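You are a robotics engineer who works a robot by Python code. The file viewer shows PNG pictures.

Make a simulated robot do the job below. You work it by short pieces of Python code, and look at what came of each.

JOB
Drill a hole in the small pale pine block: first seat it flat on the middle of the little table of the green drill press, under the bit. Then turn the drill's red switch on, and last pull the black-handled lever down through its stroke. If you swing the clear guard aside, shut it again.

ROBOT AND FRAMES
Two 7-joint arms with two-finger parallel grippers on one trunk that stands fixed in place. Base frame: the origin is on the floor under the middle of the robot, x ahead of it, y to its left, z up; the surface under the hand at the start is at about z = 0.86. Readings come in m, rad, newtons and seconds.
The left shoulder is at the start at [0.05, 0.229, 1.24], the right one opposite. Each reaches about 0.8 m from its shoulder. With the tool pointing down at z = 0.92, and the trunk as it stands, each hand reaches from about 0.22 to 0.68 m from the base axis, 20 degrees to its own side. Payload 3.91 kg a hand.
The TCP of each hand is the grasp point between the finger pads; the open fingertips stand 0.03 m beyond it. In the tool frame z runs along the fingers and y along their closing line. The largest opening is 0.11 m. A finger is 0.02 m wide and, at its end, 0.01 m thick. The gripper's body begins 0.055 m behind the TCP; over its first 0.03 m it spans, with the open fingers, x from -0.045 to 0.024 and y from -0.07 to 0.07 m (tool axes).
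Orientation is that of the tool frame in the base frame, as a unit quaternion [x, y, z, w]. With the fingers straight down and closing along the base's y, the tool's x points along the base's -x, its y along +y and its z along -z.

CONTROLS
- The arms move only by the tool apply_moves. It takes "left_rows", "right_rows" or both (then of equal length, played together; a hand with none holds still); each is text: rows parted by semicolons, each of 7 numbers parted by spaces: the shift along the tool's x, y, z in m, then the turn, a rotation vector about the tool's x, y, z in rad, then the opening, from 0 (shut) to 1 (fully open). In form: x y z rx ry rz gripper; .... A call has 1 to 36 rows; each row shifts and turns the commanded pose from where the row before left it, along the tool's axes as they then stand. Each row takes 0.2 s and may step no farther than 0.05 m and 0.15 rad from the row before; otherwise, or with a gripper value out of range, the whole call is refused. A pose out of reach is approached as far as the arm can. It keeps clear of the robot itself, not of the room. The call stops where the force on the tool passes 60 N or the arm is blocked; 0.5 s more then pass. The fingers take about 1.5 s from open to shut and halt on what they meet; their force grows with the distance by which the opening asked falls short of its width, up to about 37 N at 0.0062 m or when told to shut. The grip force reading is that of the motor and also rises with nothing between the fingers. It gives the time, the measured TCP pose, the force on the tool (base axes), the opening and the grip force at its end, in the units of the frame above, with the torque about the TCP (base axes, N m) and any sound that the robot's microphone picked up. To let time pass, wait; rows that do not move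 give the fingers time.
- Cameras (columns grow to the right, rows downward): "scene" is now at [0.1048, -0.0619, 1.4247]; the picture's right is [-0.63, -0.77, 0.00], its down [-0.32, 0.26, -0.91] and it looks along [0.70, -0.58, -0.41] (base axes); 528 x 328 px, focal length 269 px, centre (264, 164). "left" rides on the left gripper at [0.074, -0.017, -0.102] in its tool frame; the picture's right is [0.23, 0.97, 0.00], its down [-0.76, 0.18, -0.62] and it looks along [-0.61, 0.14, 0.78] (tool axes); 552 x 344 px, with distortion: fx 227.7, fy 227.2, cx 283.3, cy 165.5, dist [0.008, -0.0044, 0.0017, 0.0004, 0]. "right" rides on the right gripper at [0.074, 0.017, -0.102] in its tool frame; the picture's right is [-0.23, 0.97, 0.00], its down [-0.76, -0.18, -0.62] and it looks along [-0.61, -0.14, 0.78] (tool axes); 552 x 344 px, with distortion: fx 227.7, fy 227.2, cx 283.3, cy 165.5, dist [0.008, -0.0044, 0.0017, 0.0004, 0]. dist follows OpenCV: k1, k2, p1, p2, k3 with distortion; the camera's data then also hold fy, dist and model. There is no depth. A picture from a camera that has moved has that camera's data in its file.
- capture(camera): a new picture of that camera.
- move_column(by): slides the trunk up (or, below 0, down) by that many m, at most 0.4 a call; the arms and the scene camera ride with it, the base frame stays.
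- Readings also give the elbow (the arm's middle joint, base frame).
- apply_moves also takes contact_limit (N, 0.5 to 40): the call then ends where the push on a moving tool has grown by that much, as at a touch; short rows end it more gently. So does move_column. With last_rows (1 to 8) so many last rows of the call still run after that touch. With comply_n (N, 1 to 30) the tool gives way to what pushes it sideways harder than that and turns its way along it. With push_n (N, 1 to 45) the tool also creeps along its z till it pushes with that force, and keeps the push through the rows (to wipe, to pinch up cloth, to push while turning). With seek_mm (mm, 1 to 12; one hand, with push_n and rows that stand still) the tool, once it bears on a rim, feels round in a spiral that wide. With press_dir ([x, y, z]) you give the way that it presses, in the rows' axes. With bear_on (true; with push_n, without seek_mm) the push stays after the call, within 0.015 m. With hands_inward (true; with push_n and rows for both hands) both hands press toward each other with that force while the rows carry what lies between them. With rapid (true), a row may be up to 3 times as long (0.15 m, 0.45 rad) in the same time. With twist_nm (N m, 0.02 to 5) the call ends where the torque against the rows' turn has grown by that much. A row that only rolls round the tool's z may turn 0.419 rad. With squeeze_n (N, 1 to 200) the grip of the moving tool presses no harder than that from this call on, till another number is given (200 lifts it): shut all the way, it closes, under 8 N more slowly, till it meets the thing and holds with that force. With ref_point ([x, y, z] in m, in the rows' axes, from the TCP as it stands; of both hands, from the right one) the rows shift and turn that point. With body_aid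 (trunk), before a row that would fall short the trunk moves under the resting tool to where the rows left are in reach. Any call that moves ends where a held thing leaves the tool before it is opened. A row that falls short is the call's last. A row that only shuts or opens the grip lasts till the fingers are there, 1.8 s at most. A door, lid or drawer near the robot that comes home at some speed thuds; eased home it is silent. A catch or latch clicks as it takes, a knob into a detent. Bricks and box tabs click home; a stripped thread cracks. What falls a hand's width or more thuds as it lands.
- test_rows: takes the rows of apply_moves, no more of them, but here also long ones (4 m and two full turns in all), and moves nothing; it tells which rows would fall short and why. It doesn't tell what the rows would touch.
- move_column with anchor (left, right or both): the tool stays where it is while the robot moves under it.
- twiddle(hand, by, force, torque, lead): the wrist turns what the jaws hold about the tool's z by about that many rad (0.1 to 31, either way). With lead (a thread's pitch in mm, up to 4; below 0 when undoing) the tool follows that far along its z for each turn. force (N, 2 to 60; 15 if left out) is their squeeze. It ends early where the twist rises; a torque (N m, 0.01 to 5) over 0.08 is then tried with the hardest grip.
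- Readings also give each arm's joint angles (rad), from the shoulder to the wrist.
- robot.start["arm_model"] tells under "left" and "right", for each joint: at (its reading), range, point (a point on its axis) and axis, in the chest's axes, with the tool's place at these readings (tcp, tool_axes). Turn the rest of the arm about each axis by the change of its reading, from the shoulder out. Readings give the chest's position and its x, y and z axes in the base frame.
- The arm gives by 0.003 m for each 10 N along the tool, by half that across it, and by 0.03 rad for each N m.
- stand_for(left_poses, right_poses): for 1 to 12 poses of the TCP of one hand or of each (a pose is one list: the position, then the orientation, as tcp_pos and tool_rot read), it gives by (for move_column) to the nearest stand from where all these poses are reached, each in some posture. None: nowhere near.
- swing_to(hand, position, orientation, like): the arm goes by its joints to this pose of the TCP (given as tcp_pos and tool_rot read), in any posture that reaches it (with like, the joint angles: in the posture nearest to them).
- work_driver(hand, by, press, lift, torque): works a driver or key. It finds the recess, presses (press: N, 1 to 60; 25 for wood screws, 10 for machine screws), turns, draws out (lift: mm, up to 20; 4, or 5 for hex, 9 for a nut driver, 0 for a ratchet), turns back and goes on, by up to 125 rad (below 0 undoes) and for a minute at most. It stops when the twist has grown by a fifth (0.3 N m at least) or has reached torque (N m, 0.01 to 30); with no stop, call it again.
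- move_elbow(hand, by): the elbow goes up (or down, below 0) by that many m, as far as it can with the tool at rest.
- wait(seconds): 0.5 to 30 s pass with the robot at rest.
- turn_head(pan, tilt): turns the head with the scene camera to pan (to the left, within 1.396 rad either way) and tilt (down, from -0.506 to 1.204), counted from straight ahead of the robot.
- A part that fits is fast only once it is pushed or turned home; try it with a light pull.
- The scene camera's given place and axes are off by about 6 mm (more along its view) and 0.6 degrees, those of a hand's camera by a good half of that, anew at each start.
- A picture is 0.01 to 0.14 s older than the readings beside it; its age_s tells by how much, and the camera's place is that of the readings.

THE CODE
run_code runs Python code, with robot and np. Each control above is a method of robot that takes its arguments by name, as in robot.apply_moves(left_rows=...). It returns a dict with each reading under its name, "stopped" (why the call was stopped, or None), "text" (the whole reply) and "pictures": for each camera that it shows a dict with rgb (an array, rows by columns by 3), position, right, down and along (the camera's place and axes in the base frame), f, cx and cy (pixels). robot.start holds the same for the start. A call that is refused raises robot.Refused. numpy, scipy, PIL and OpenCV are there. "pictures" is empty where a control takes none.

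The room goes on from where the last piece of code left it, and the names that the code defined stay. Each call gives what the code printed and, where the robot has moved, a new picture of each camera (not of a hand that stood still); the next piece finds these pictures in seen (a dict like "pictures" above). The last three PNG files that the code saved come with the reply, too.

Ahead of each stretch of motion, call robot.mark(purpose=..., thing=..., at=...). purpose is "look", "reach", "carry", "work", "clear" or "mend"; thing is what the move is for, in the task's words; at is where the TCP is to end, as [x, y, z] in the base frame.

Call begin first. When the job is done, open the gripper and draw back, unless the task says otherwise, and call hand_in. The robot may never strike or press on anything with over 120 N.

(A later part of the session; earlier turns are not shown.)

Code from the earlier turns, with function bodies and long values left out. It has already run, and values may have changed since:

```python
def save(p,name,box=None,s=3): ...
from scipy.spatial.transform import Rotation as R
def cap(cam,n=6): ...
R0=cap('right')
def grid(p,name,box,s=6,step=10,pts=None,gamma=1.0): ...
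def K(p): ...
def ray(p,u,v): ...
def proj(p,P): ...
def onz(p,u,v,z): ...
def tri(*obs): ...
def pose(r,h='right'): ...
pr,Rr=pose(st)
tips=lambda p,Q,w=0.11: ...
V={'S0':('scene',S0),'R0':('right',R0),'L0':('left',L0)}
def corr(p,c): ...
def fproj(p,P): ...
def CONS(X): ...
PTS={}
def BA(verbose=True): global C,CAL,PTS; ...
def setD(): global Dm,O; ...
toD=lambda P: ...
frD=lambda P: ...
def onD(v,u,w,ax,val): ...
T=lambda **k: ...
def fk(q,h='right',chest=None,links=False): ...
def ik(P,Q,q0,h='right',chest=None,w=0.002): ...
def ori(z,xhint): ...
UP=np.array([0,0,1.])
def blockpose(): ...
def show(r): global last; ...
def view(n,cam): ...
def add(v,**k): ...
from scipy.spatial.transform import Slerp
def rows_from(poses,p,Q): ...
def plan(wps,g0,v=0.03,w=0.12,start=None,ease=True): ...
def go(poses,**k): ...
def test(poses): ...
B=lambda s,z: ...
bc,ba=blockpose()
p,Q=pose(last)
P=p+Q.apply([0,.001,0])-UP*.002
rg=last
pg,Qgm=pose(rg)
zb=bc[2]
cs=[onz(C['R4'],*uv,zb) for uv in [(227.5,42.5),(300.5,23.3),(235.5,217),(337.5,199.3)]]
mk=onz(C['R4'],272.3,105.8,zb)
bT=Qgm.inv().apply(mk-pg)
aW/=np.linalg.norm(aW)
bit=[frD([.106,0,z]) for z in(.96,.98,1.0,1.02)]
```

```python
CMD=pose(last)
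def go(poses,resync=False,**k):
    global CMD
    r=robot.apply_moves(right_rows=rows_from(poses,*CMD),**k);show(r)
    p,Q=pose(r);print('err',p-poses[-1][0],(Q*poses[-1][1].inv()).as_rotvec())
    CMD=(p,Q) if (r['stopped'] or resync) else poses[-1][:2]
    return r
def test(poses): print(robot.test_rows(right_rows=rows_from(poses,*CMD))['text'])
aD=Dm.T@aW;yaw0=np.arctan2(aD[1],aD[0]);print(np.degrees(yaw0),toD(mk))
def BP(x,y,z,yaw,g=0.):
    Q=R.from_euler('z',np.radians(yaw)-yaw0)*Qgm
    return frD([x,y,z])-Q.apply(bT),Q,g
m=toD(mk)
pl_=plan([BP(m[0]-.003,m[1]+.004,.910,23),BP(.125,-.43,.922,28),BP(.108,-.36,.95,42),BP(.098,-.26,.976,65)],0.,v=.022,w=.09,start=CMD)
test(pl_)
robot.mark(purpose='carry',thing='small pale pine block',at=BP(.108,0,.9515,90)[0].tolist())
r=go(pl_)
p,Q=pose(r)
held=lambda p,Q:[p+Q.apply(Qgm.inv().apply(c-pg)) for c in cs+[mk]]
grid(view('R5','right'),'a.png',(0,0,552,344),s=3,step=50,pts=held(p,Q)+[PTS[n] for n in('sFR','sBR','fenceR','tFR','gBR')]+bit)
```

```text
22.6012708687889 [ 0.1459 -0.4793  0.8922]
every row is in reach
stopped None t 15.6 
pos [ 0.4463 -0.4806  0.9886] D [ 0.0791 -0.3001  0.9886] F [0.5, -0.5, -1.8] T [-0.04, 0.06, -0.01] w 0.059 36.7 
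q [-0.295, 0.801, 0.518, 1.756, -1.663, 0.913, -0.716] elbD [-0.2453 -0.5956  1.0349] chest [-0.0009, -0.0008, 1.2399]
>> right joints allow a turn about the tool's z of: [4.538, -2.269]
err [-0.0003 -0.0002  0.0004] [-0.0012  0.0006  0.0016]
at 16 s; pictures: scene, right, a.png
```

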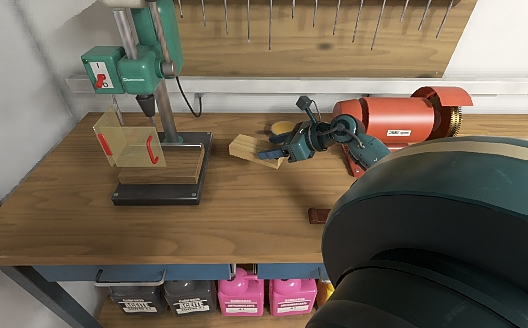

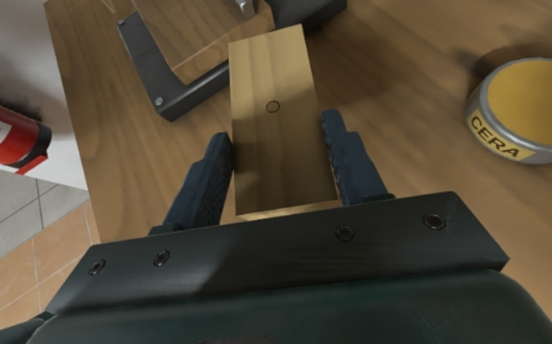

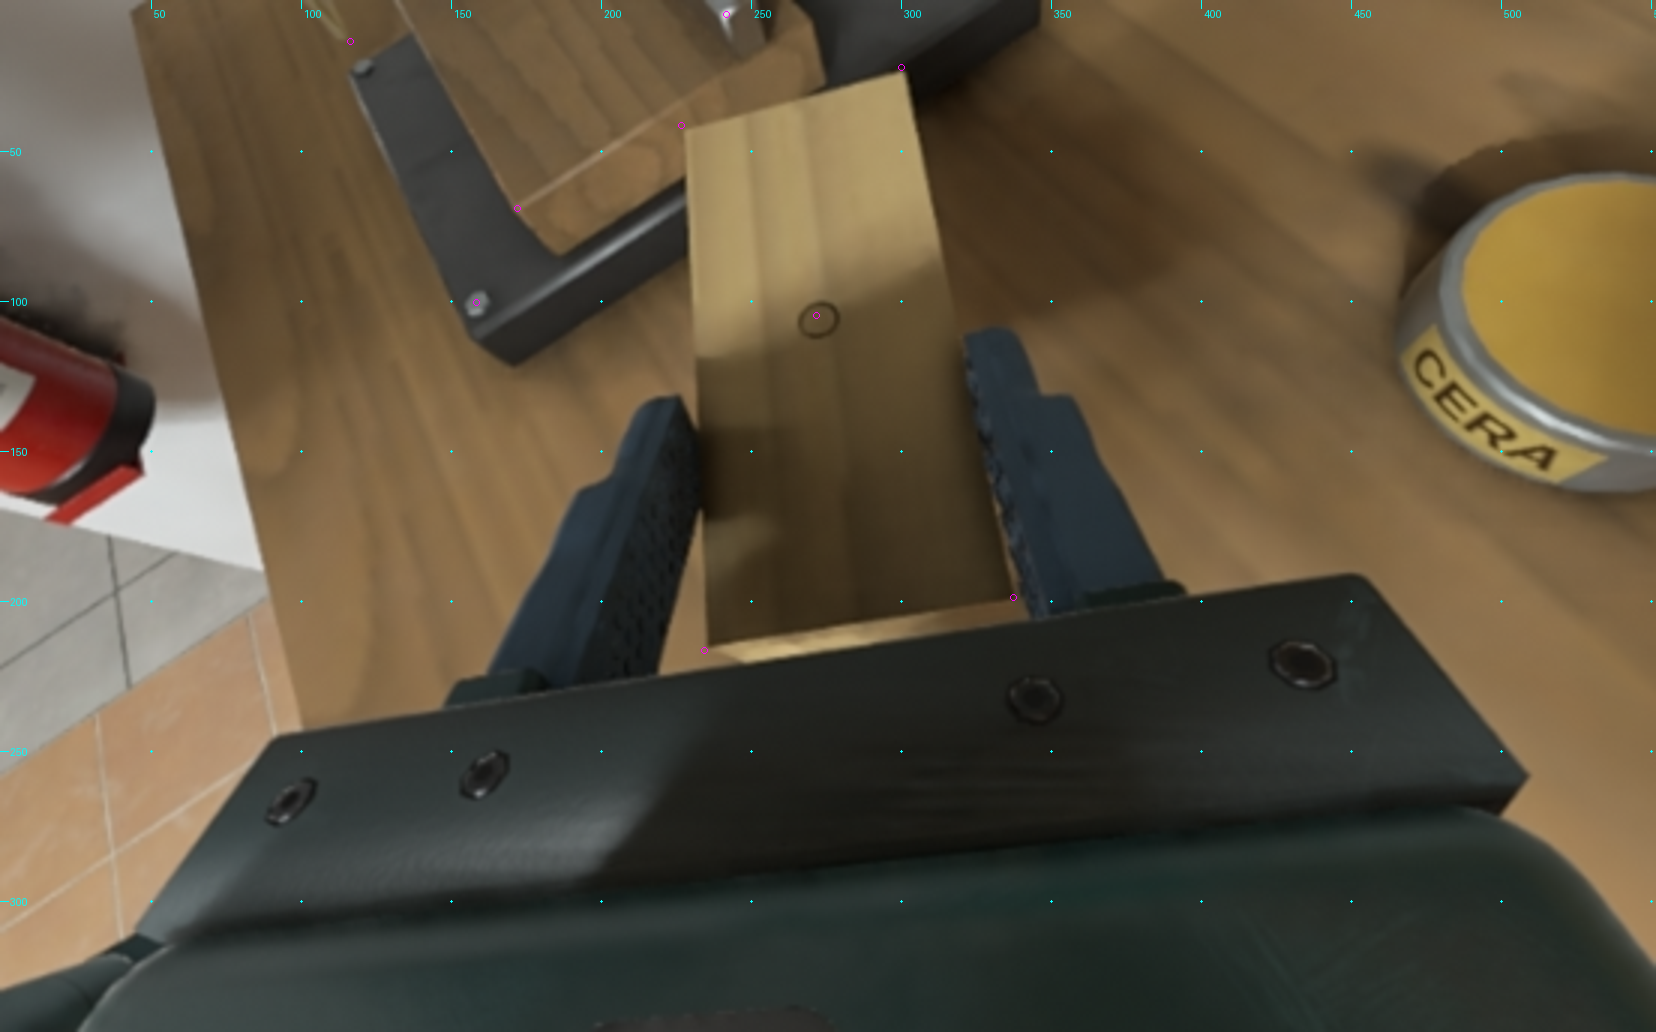

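```python
pl_=plan([BP(.100,-.18,.974,83),BP(.104,-.11,.968,90),BP(.106,-.003,.962,90)],0.,v=.022,w=.09,start=CMD)
test(pl_)
r=go(pl_)
p,Q=pose(r)
grid(view('R6','right'),'a.png',(0,0,552,344),s=3,step=50,pts=held(p,Q)+[PTS[n] for n in('sFR','sBR','fenceR','tFR','gBR')]+bit)
grid(view('S6','scene'),'b.png',(70,30,290,220),s=6,step=20,pts=held(p,Q)+bit)
```

```text
every row is in reach
stopped None t 18.8 
pos [ 0.645  -0.3199  0.972 ] D [ 0.1056 -0.0459  0.972 ] F [0.1, -0.1, -0.9] T [-0.03, 0.04, 0.0] w 0.059 37.2 
q [0.679, 0.583, -0.25, 1.061, -1.677, 1.054, -1.058] elbD [-0.1316 -0.3932  1.0465] chest [-0.001, -0.0007, 1.2399]
>> right joints allow a turn about the tool's z of: [4.538, -1.92]
err [ 0.0006  0.0008 -0.0022] [-0.0063 -0.0049 -0.0031]
at 19 s; pictures: scene, right, a.png, b.png
```

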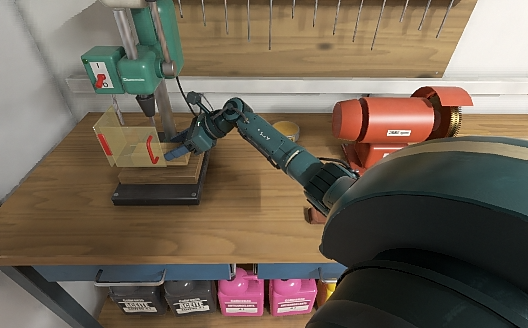

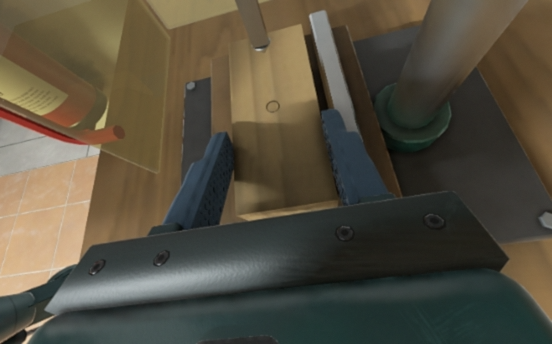

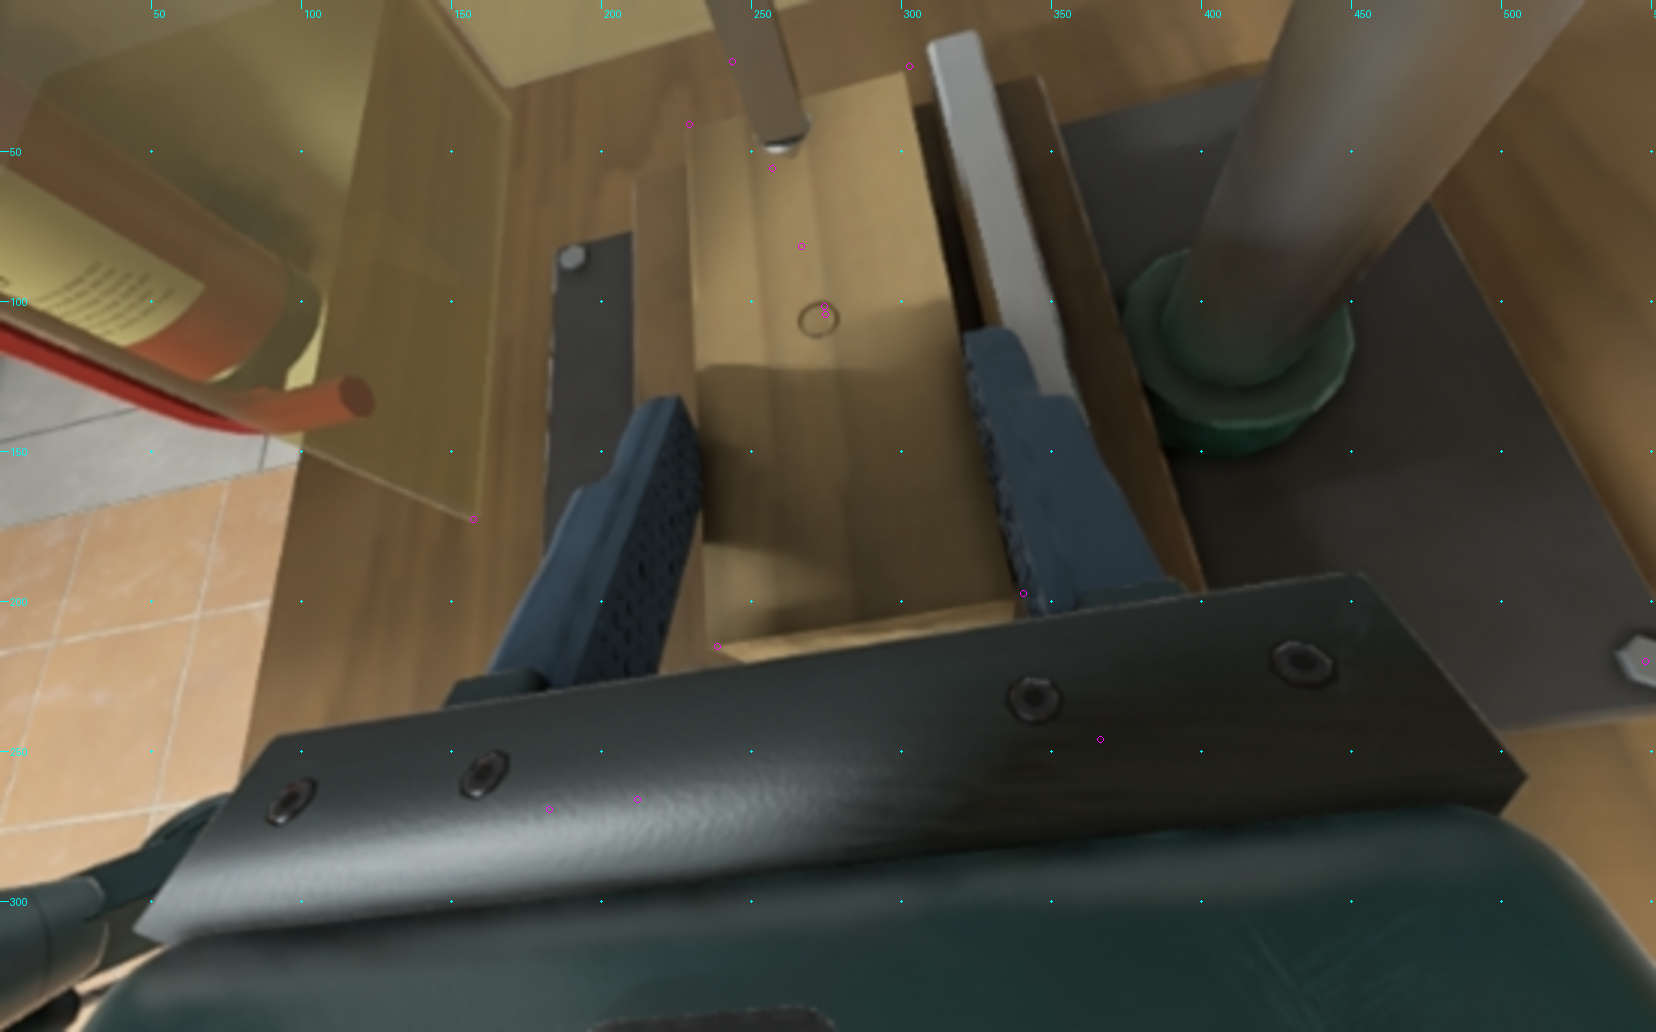

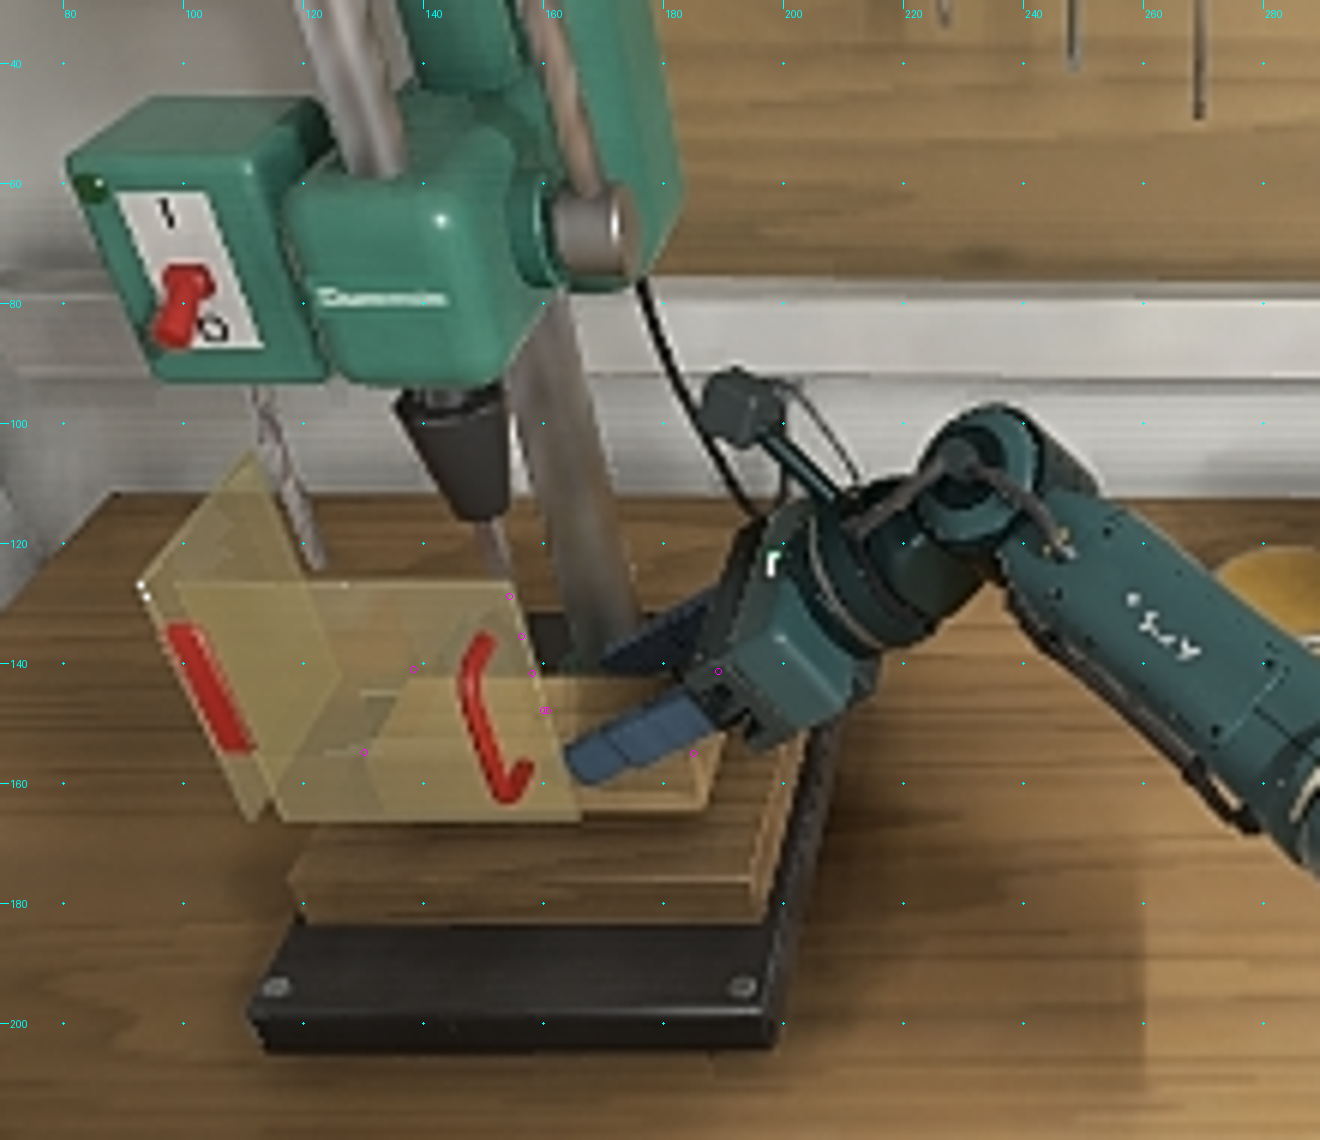

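```python
add('R5',sFR=(158.7,100.6),sFL=(120.7,22),fenceR=(241.7,4.5),tFR=(172.3,69),tFRb=(186.3,85))
add('R6',sFL=(190.3,85.3),sBR=(548,220,1.5),gBR=(157.5,172.5))
BA(False);setD()
for n in('sFR','sFL','sBR','fenceR','tFR','tFRb','gBR'):print(n,toD(PTS[n]))
print('bit',onD('R6',260.5,42,1,0),onD('R6',245.5,0,1,0),onD('R6',262,50,1,0))
print('bit tri',onD('S6',150,115.5,0,.109),onD('S6',145.3,96.5,0,.109))
print('column base',onD('R6',412,112,2,.925),onD('R6',412,112,1,0))
print('table far corners',onD('R6',210.7,59,2,.9215),onD('R6',345.7,25,2,.9215),'fence',onD('R6',308.5,14,2,.9415),onD('R6',324.5,10,2,.9415))
def camM(p): 
    M=np.array([p['right'],p['down'],p['along']]).T;return R.from_matrix(M)
_Rc=Rr.inv()*camM(R0);_tc=Rr.inv().apply(R0['position']-pr)
def tcp_from(p):
    Q=camM(p)*_Rc.inv();return p['position']-Q.apply(_tc),Q
p,Q=tcp_from(V['R6'][1]);print(toD(p),toD(CMD[0]),(Q*CMD[1].inv()).as_rotvec())
print([toD(x) for x in held(p,Q)]);print(onD('R6',272.3,106,2,held(p,Q)[-1][2]))
```

```text
cost 16.723640884896774 tip 0.029118303131567554 0.0016132675303684376 {'scene': array([ 0.0023, -0.0049, -0.0057,  0.0035,  0.0155, -0.0099]), 'right': array([ 0.0042, -0.0018,  0.0001, -0.0049,  0.0057,  0.0027]), 'left': array([ 0.0013, -0.0014,  0.0029,  0.0038,  0.001 ,  0.0011])}
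yaw -45.15246342604608 [ 0.6041 -0.2123  0.    ]
sFR [-0.     -0.098   0.8938]
sFL [0.     0.098  0.8937]
sBR [ 0.275  -0.0979  0.8939]
fenceR [ 0.145  -0.099   0.9396]
tFR [ 0.0396 -0.0986  0.9197]
tFRb [ 0.0397 -0.0988  0.8917]
gBR [ 0.0252 -0.0388  0.9652]
bit [0.1093 0.     1.0063] [0.1089 0.     1.0268] [0.1087 0.     1.0016]
bit tri [0.109  0.002  1.0567] [ 0.109  -0.0003  1.1072]
column base [ 0.2026 -0.0109  0.925 ] [0.2125 0.     0.9047]
table far corners [0.0406 0.0976 0.9215] [0.1776 0.0963 0.9215] fence [0.1438 0.0971 0.9415] [0.1579 0.0967 0.9415]
[ 0.1029 -0.049   0.9714] [ 0.1053 -0.0479  0.9742] [-0.0072 -0.0006 -0.0046]
[array([0.0737, 0.065 , 0.9585]), array([0.1335, 0.0639, 0.9588]), array([ 0.0736, -0.0756,  0.9592]), array([ 0.1326, -0.0751,  0.9595]), array([ 0.1034, -0.0052,  0.959 ])]
[ 0.1037 -0.0034  0.959 ]
at 19 s; pictures: none, as the robot has not moved
```

```python
P,Q=CMD
d=Dm@np.array([.005,.0033,0])
pl_=[(P+d*.5-UP*.001,Q,0),(P+d-UP*.003,Q,0)]+[(P+d-UP*z,Q,0) for z in np.arange(.0045,.0125,.0013)]
r=go(pl_,contact_limit=4)
c=view('R7','right');p,Q=tcp_from(V['R7'][1]);print([toD(x) for x in held(p,Q)]);print('mark',onD('R7',272.3,106,2,held(p,Q)[-1][2]))
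bit=[frD([.109,0,z]) for z in(.951,1.0,1.02)]
grid(c,'a.png',(170,0,400,240),s=5,step=20,pts=held(p,Q)+bit)
```

```text
stopped stopped in row 9 (right hand): the force on the tool changed by as much as was asked; the commanded pose now lies on the row's line, as far along as the tool got t 21.3 
pos [ 0.6491 -0.3211  0.9639] D [ 0.1089 -0.0448  0.9639] F [-0.2, -0.4, 0.6] T [0.01, 0.03, 0.0] w 0.059 37.2 
q [0.702, 0.565, -0.253, 0.998, -1.663, 1.051, -1.107] elbD [-0.1352 -0.386   1.0497] chest [-0.0013, -0.0006, 1.2398]
>> right joints allow a turn about the tool's z of: [4.189, -1.745]
>> stopped in row 9 (right hand): the force on the tool changed by as much as was asked; the commanded pose now lies on the row's line, as far along as the tool got
err [-0.0011  0.0008  0.002 ] [-0.0037 -0.0067 -0.0019]
[array([0.0792, 0.0679, 0.9527]), array([0.139 , 0.0669, 0.9529]), array([ 0.0792, -0.0727,  0.9527]), array([ 0.1383, -0.0721,  0.9529]), array([ 0.109 , -0.0022,  0.9528])]
mark [ 0.1092 -0.0005  0.9528]
at 21 s; pictures: scene, right, a.png
```

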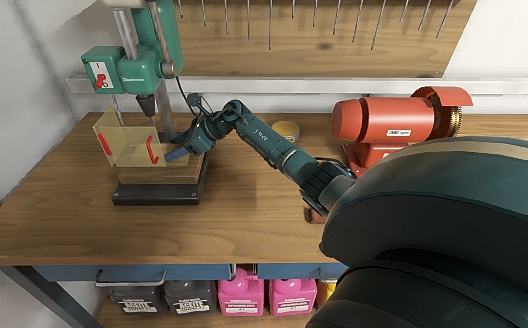

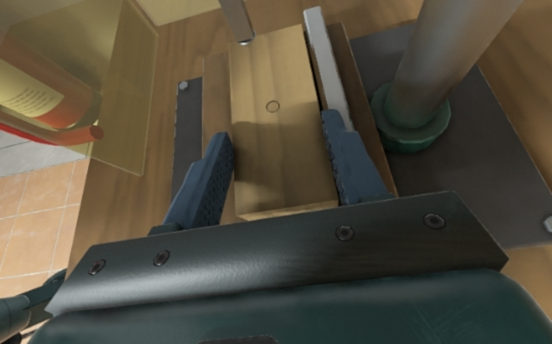

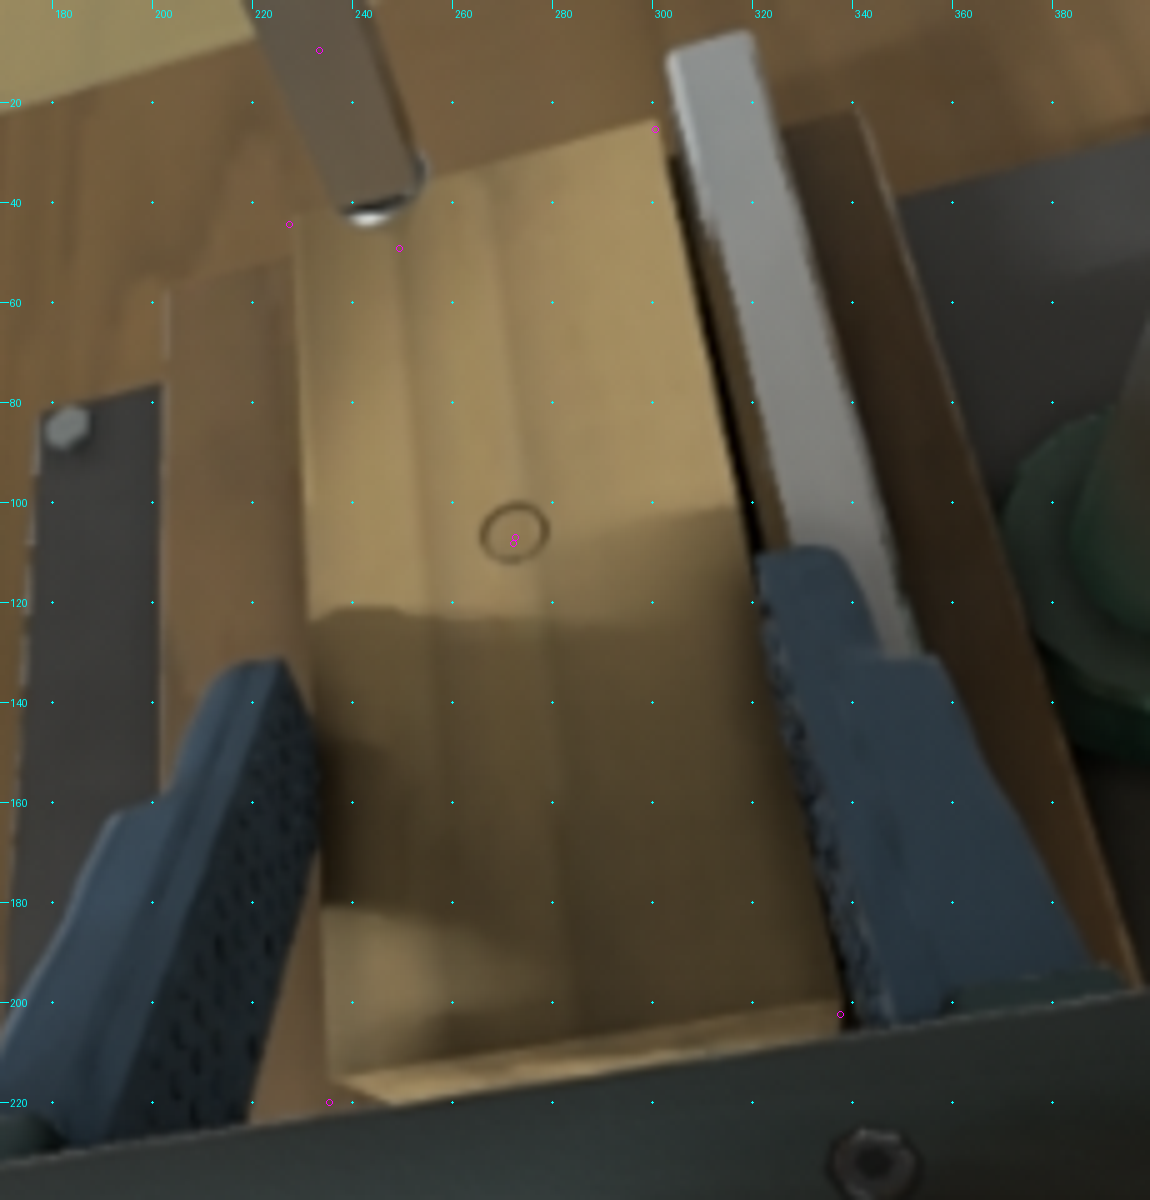

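```python
grid(C['S6'],'a.png',(75,40,130,100),s=16,step=5)
grid(C['R0'],'b.png',(365,165,410,210),s=18,step=5)
grid(C['L0'],'c.png',(150,170,195,210),s=18,step=5)
print('base',T(S0=(147.5,166.5),R0=(394,187.7)),'tip',T(S0=(143.5,174.5),R0=(394,187.7)),T(S0=(143.5,174.5),L0=(183.5,196.5)))
print('label BR',T(S0=(156.3,176.3),R0=(385,180),L0=(175,192.7)))
def LV(th,r=.19,g=0.,back=0.,hub=(.145,-.058,1.164)):
    t=np.radians(th);u=np.array([-np.sin(t),0,np.cos(t)])
    return frD(np.array(hub)+r*u-[0,back,0]),ori(Dm[:,1],Dm@u),g
def DQ(yaw,dn):
    a,b=np.radians([yaw,dn]);return ori(Dm@np.array([np.cos(a)*np.cos(b),np.sin(a)*np.cos(b),-np.sin(b)]),UP)
q=np.array(last['right_joint angles'])
q,e=ik(frD([.045,.065,1.135]),DQ(20,5),q);print('sw',q,e,toD(fk(q,links=True)[2][3]))
for th in (9,30,50,70,90,110):
    q,e=ik(*LV(th)[:2],q);print(th,q,round(e,4),toD(fk(q,links=True)[2][3]))
```

```text
base (array([0.0816, 0.0672, 1.167 ]), [0.0002, 0.0002]) tip (array([0.0921, 0.0894, 1.1424]), [0.0035, 0.0035]) (array([0.0639, 0.0691, 1.1549]), [0.0006, 0.0006])
label BR (array([0.0875, 0.0538, 1.1404]), [0.0014, 0.0009, 0.0007])
sw [ 0.5996 -0.4014  0.3754  1.4133 -2.8623  0.1432 -0.8239] 0.08213910665927622 [-0.3347 -0.1991  1.0126]
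9 [ 1.2346  0.259   0.4649  1.1679 -2.0912  1.5471 -0.9715] 0.0001 [-0.1147 -0.2649  1.1588]
30 [ 1.0264  0.1872  0.4263  1.5398 -2.0538  1.5551 -1.1626] 0.0 [-0.1431 -0.262   1.0987]
50 [ 0.8175  0.1396  0.3926  1.7901 -2.0244  1.5111 -1.442 ] 0.0 [-0.177  -0.2746  1.0443]
70 [ 0.6016  0.1044  0.3686  1.9309 -1.9898  1.4253 -1.83  ] 0.0 [-0.2176 -0.2995  0.997 ]
90 [ 0.4167  0.0818  0.3591  1.9429 -1.9298  1.3236 -2.3217] 0.0 [-0.2562 -0.3282  0.9656]
110 [ 0.3165  0.0789  0.3691  1.8238 -1.839   1.2497 -2.8797] 0.0 [-0.2766 -0.3477  0.9527]
at 21 s; pictures: a.png, b.png, c.png
```

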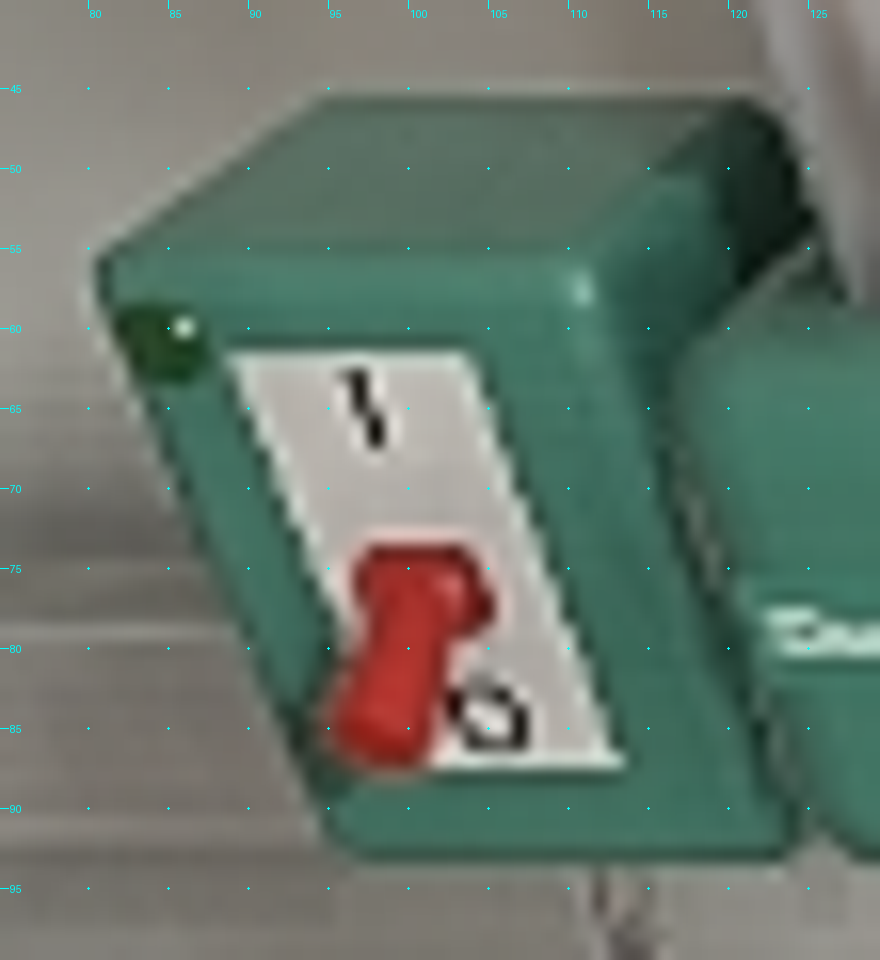

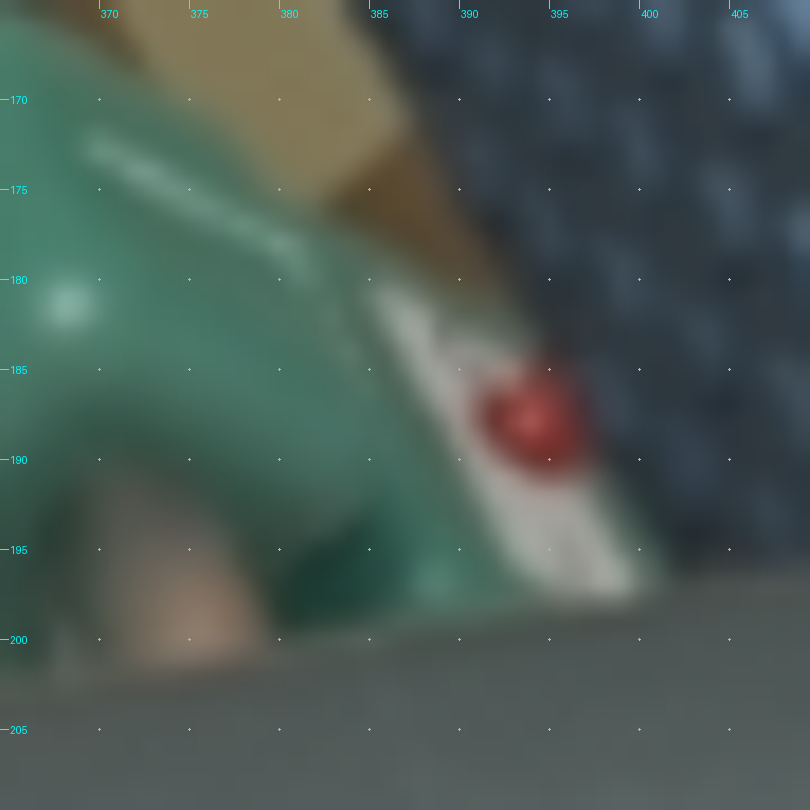

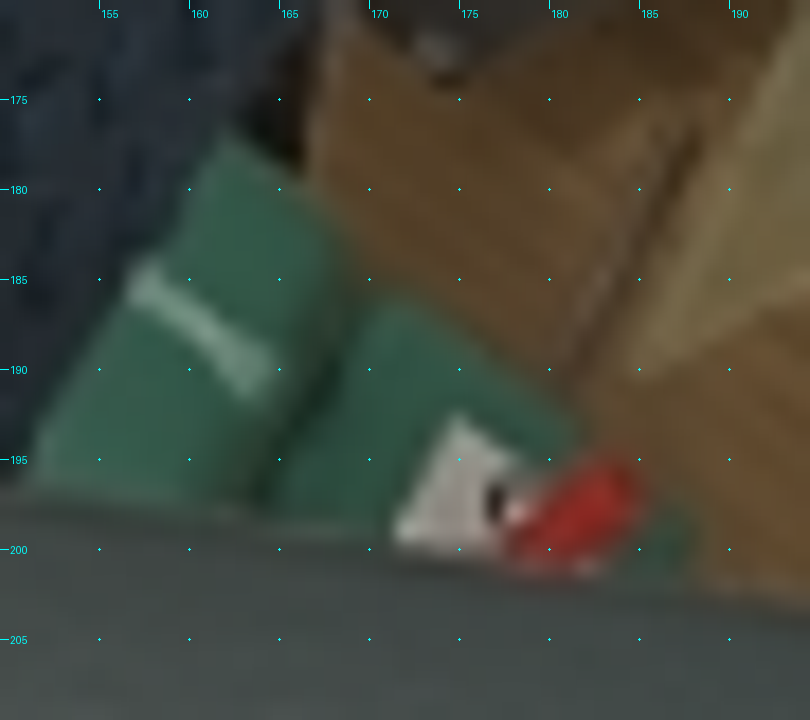

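```python
def SW(tip,Q,g=0.): return frD(tip)-Q.apply([0,0,.03]),Q,g
print('head front',T(S0=(166,169.5),R0=(380.5,178.3),L0=(164,190.5)),T(S0=(184.3,170.5),R0=(369.3,172.3),L0=(157,185)))
for yaw in(35,40,45,50):
  for dn in(0,10):
    q=np.array(last['right_joint angles']);Q=DQ(yaw,dn)
    for P_,Q_,_ in plan([(frD([.105,-.11,1.0]),CMD[1],.7),(frD([.03,-.12,1.08]),DQ(65,18),.4),SW([.0,.0,1.135],Q),SW([.064,.075,1.13],Q),SW([.064,.075,1.165],Q)],.7,start=CMD):
        q,e=ik(P_,Q_,q)
    print(yaw,dn,q.round(2),round(e,4),toD(fk(q,links=True)[2][3]))
```

```text
head front (array([0.0808, 0.0224, 1.1617]), [0.0007, 0.0019, 0.0013]) (array([ 0.086 , -0.0085,  1.157 ]), [0.0092, 0.0045, 0.0111])
35 0 [ 0.6  -0.4   0.35  1.6  -2.86  0.46 -0.77] 0.0434 [-0.3349 -0.1988  1.0129]
35 10 [ 2.13  0.35 -2.54  1.64 -2.78  0.99  2.27] 0.0 [-0.1286 -0.2903  1.3824]
40 0 [ 0.61 -0.4   0.37  1.63 -2.86  0.56 -0.77] 0.0307 [-0.3324 -0.1966  1.0154]
40 10 [ 2.15  0.39 -2.57  1.66 -2.86  0.91  2.3 ] 0.002 [-0.1247 -0.3027  1.3849]
45 0 [ 0.64 -0.4   0.39  1.64 -2.86  0.65 -0.76] 0.018 [-0.329  -0.1936  1.019 ]
45 10 [ 2.13  0.48 -2.48  1.66 -2.86  0.83  2.16] 0.0133 [-0.1116 -0.3246  1.3749]
50 0 [ 0.66 -0.4   0.41  1.66 -2.86  0.75 -0.77] 0.0053 [-0.3246 -0.1897  1.0239]
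50 10 [ 1.07  0.71 -0.93  1.66 -2.86  0.83  0.9 ] 0.0126 [-0.0891 -0.383   1.1316]
at 21 s; pictures: none, as the robot has not moved
```

```python
def ontool(u,v,x):
    o,d=ray(C['R0'],u,v);o=Rr.inv().apply(o-pr);d=Rr.inv().apply(d);return o+d*(x-o[0])/d[0]
print([ontool(*uv,.024) for uv in[(93,246),(455,191),(45,310),(510,258)]])
def boxd(P,lo_,hi_): return np.linalg.norm(np.maximum(0,np.maximum(np.array(lo_)-P,P-np.array(hi_))),axis=-1)
G=np.array([[x,y,z] for x in np.linspace(-.045,.024,6) for y in np.linspace(-.07,.07,15) for z in(-.055,-.07,-.085,-.11)]+[[.074+a,.017+b,-.102+c_] for a in(-.02,.03) for b in(-.025,.025) for c_ in(-.03,.02)])
BX={'head':([.078,-.034,1.12],[.3,.11,1.21]),'guard':([.022,-.04,.96],[.03,.1,1.076]),'ghandle':([-.01,-.035,.97],[.03,-.015,1.06]),'hub':([.125,-.072,1.145],[.165,-.03,1.4]),'chuck':([.088,-.021,1.0],[.13,.021,1.12])}
def clear(P,Q):
    W=(P+Q.apply(G)-O)@Dm
    return {n:round(float(boxd(W,*b).min()),3) for n,b in BX.items()}
def swpath(Q):
    z=Dm.T@Q.apply([0,0,1])
    t=np.array([.064,.075,1.133])
    return plan([(frD([.105,-.11,1.0]),CMD[1],.7),(frD([.03,-.12,1.09]),Slerp([0,1],R.concatenate([CMD[1],Q]))(.6),.4),SW(t-.05*z-[.015,0,0],Q),SW(t,Q),SW(t+[0,0,.035],Q)],.7,start=CMD)
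for yaw in(50,55,60,65):
  for dn,roll in((0,0),(-5,0),(0,-45),(0,-90),(5,-90)):
    Q=DQ(yaw,dn)*R.from_euler('z',roll,degrees=True);pp=swpath(Q)
    cl=[clear(*x[:2]) for x in pp]
    print(yaw,dn,roll,{n:min(c_[n] for c_ in cl) for n in BX},robot.test_rows(right_rows=rows_from(pp,*CMD))['text'][:260])
```

```text
[array([ 0.024 , -0.0522, -0.0592]), array([ 0.024 ,  0.0552, -0.0591]), array([ 0.024 , -0.053 , -0.0774]), array([ 0.024 ,  0.055 , -0.0773])]
50 0 0 {'head': 0.015, 'guard': 0.012, 'ghandle': 0.028, 'hub': 0.044, 'chuck': 0.029} right hand would fall short: row 12, 13, 17 (row 12: the arm would meet the robot's body; short by 0.008 m and 0.017 rad; another posture of the arm reaches the last pose; with body_aid the robot looks for a place from which the rows are in reach)
50 -5 0 {'head': 0.013, 'guard': 0.001, 'ghandle': 0.016, 'hub': 0.044, 'chuck': 0.025} right hand would fall short: row 14 (row 14: the arm would meet the robot's body; short by 0.019 m and 0.035 rad; another posture of the arm reaches the last pose; with body_aid the robot looks for a place from which the rows are in reach)
50 0 -45 {'head': 0.011, 'guard': 0.007, 'ghandle': 0.009, 'hub': 0.043, 'chuck': 0.035} right hand would fall short: row 13, 14, 18 (row 13: the arm would meet the robot's body; short by 0.022 m and 0.052 rad; another posture of the arm reaches the last pose; with body_aid the robot looks for a place from which the rows are in reach)
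50 0 -90 {'head': 0.034, 'guard': 0.0, 'ghandle': 0.003, 'hub': 0.042, 'chuck': 0.044} right hand would fall short: row 15, 16, 17 (row 15: the arm would meet the robot's body; short by 0.018 m and 0.052 rad; another posture of the arm reaches the last pose; with body_aid the robot looks for a place from which the rows are in reach)
50 5 -90 {'head': 0.03, 'guard': 0.0, 'ghandle': 0.012, 'hub': 0.042, 'chuck': 0.045} right hand would fall short: row 15, 16, 17 (row 15: joint 5 at its end (1 is at the shoulder); short by 0.021 m and 0.07 rad; another posture of the arm reaches the last pose; with body_aid the robot looks for a place from which the rows are in reach)
55 0 0 {'head': 0.005, 'guard': 0.012, 'ghandle': 0.028, 'hub': 0.044, 'chuck': 0.021} every row is in reach
55 -5 0 {'head': 0.004, 'guard': 0.001, 'ghandle': 0.016, 'hub': 0.044, 'chuck': 0.017} every row is in reach
55 0 -45 {'head': 0.004, 'guard': 0.004, 'ghandle': 0.002, 'hub': 0.043, 'chuck': 0.027} every row is in reach
55 0 -90 {'head': 0.026, 'guard': 0.0, 'ghandle': 0.003, 'hub': 0.042, 'chuck': 0.036} every row is in reach
55 5 -90 {'head': 0.022, 'guard': 0.0, 'ghandle': 0.012, 'hub': 0.042, 'chuck': 0.037} every row is in reach
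60 0 0 {'head': 0.0, 'guard': 0.012, 'ghandle': 0.028, 'hub': 0.043, 'chuck': 0.014} every row is in reach
60 -5 0 {'head': 0.0, 'guard': 0.001, 'ghandle': 0.016, 'hub': 0.042, 'chuck': 0.01} every row is in reach
60 0 -45 {'head': 0.0, 'guard': 0.0, 'ghandle': 0.0, 'hub': 0.033, 'chuck': 0.02} every row is in reach
60 0 -90 {'head': 0.018, 'guard': 0.0, 'ghandle': 0.003, 'hub': 0.042, 'chuck': 0.028} every row is in reach
60 5 -90 {'head': 0.014, 'guard': 0.0, 'ghandle': 0.012, 'hub': 0.042, 'chuck': 0.028} every row is in reach
65 0 0 {'head': 0.0, 'guard': 0.012, 'ghandle': 0.028, 'hub': 0.033, 'chuck': 0.008} every row is in reach
65 -5 0 {'head': 0.0, 'guard': 0.001, 'ghandle': 0.016, 'hub': 0.033, 'chuck': 0.005} every row is in reach
65 0 -45 {'head': 0.0, 'guard': 0.0, 'ghandle': 0.0, 'hub': 0.023, 'chuck': 0.013} every row is in reach
65 0 -90 {'head': 0.009, 'guard': 0.0, 'ghandle': 0.003, 'hub': 0.042, 'chuck': 0.019} every row is in reach
65 5 -90 {'head': 0.007, 'guard': 0.0, 'ghandle': 0.012, 'hub': 0.042, 'chuck': 0.02} every row is in reach
at 21 s; pictures: scene
```

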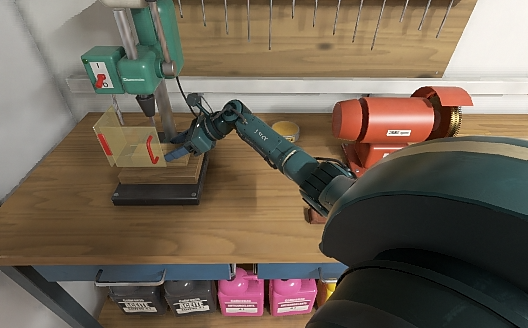

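```python
G=np.array([[x,y,z] for x in np.linspace(-.045,.024,6) for y in np.linspace(-.056,.056,15) for z in(-.055,-.07,-.085,-.11)]+[[.074+a,.017+b,-.102+c_] for a in(-.02,.03) for b in(-.025,.025) for c_ in(-.03,.02)])
print('guard top',onD('S0',187,213.7,0,.026),onD('S6',154.7,126.3,0,.026))
def clear(P,Q,g=0):
    F=np.array([[x,s*(g*.055+t),z] for x in(-.01,.01) for s in(-1,1) for z,t in((.03,0),(.03,.01),(0,.015),(-.025,.017),(-.05,.022),(-.07,.022))])
    W=(P+Q.apply(np.r_[G,F])-O)@Dm
    return {n:round(float(boxd(W,*b).min()),3) for n,b in BX.items()}
BX['chuck']=([.088,-.021,1.055],[.13,.021,1.12]);BX['bit']=([.104,-.005,1.0],[.114,.005,1.06])
tsw=np.array([.063,.075,1.131])
def pre(Q):
    z=Dm.T@Q.apply([0,0,1])
    return [(frD([.109,-.07,.988]),CMD[1],.7),(frD([.095,-.12,1.03]),DQ(86,25),.55),(frD([.04,-.105,1.11]),DQ(70,12),.15),SW(tsw-.04*z-[.01,0,-.002],Q)]
for yaw,dn in((57,0),(57,3),(58,5)):
    Q=DQ(yaw,dn);pp=plan(pre(Q)+[SW(tsw,Q),SW(tsw+[0,0,.035],Q)],.7,start=CMD,v=.02,w=.08)
    cl=[clear(*x) for x in pp]
    print(yaw,dn,{n:min(c_[n] for c_ in cl) for n in BX},robot.test_rows(right_rows=rows_from(pp,*CMD))['text'][:260])
robot.mark(purpose='clear',thing='small pale pine block',at=frD([.095,-.12,1.03]).tolist())
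P,Q=CMD
r=go([(P,Q,.68)])
c=view('R8','right');grid(c,'a.png',(170,0,400,240),s=5,step=20,pts=bit)
```

```text
guard top [ 0.026  -0.0385  1.0819] [ 0.026 -0.039  1.08 ]
57 0 {'head': 0.007, 'guard': 0.01, 'ghandle': 0.026, 'hub': 0.031, 'chuck': 0.025, 'bit': 0.049} every row is in reach
57 3 {'head': 0.006, 'guard': 0.015, 'ghandle': 0.027, 'hub': 0.031, 'chuck': 0.026, 'bit': 0.049} every row is in reach
58 5 {'head': 0.006, 'guard': 0.018, 'ghandle': 0.027, 'hub': 0.031, 'chuck': 0.025, 'bit': 0.049} every row is in reach
stopped None t 21.9 
pos [ 0.6491 -0.3211  0.9638] D [ 0.1089 -0.0448  0.9638] F [0.5, 0.2, 0.6] T [0.03, 0.0, 0.0] w 0.075 0.1 
q [0.702, 0.565, -0.253, 0.998, -1.663, 1.051, -1.107] elbD [-0.1352 -0.386   1.0497] chest [-0.0012, -0.0007, 1.2399]
>> left_mean force: [0.06, 0.24, 0.1]
>> right_mean force: [0.36, 0.08, 0.26]
>> right joints allow a turn about the tool's z of: [4.189, -1.745]
err [ 0.      0.     -0.0001] [ 0.0006  0.0013 -0.0023]
at 22 s; pictures: scene, right, a.png
```

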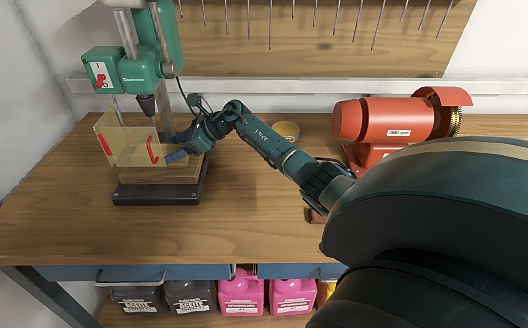

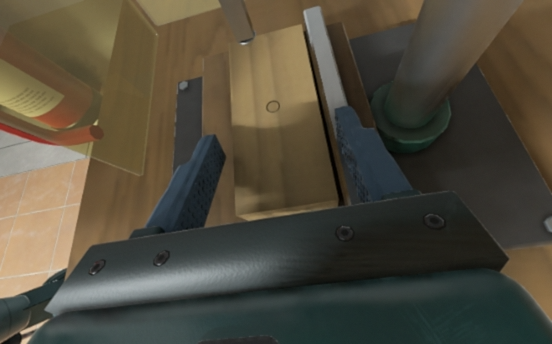

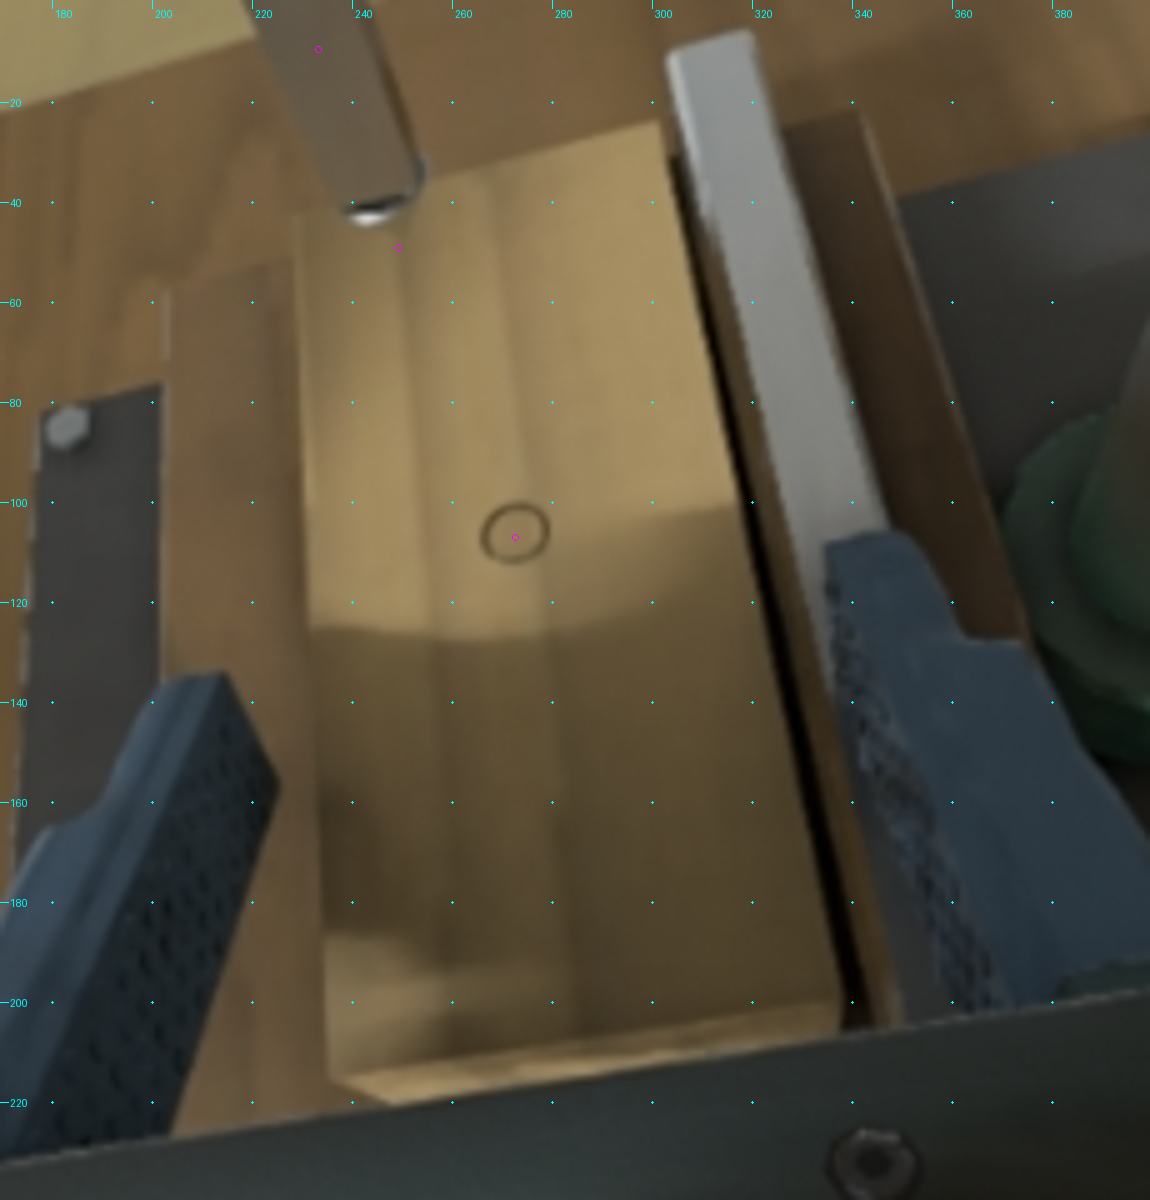

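```python
BX['guard']=([.022,-.04,.96],[.03,.1,1.082])
Qs=DQ(58,5)
pp=plan(pre(Qs),.68,start=CMD,v=.022,w=.08)
cl=[clear(*x) for x in pp];print({n:min(c_[n] for c_ in cl) for n in BX})
cl=[clear(x[0],x[1],pp[max(0,i-3)][2]) for i,x in enumerate(pp)];mn={n:min(c_[n] for c_ in cl) for n in BX};print(mn)
assert min(mn.values())>.008
robot.mark(purpose='reach',thing="drill's red switch",at=SW(tsw,Qs)[0].tolist())
r=go(pp)
sw=[frD([.082,.068,1.167]),frD([.06,.068,1.153])]
grid(view('R9','right'),'a.png',(0,0,552,344),s=3,step=50,pts=sw)
grid(view('S9','scene'),'b.png',(40,20,260,210),s=6,step=20,pts=sw)
```

```text
{'head': 0.031, 'guard': 0.023, 'ghandle': 0.028, 'hub': 0.033, 'chuck': 0.045, 'bit': 0.049}
{'head': 0.027, 'guard': 0.023, 'ghandle': 0.028, 'hub': 0.033, 'chuck': 0.042, 'bit': 0.049}
stopped None t 25.7 
pos [ 0.6277 -0.2128  1.141 ] D [0.017  0.0164 1.141 ] F [-0.2, 0.5, -0.1] T [0.06, 0.04, -0.02] w 0.0003 28.6 
q [0.48, 0.283, -0.143, 1.829, -2.777, 0.768, 0.037] elbD [-0.2105 -0.3537  0.9843] chest [-0.0011, -0.0007, 1.2402]
>> right joints allow a turn about the tool's z of: [1.745, -3.316]
err [ 0.001  -0.0003  0.0019] [-0.0003  0.0053  0.0099]
at 26 s; pictures: scene, right, a.png, b.png
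```

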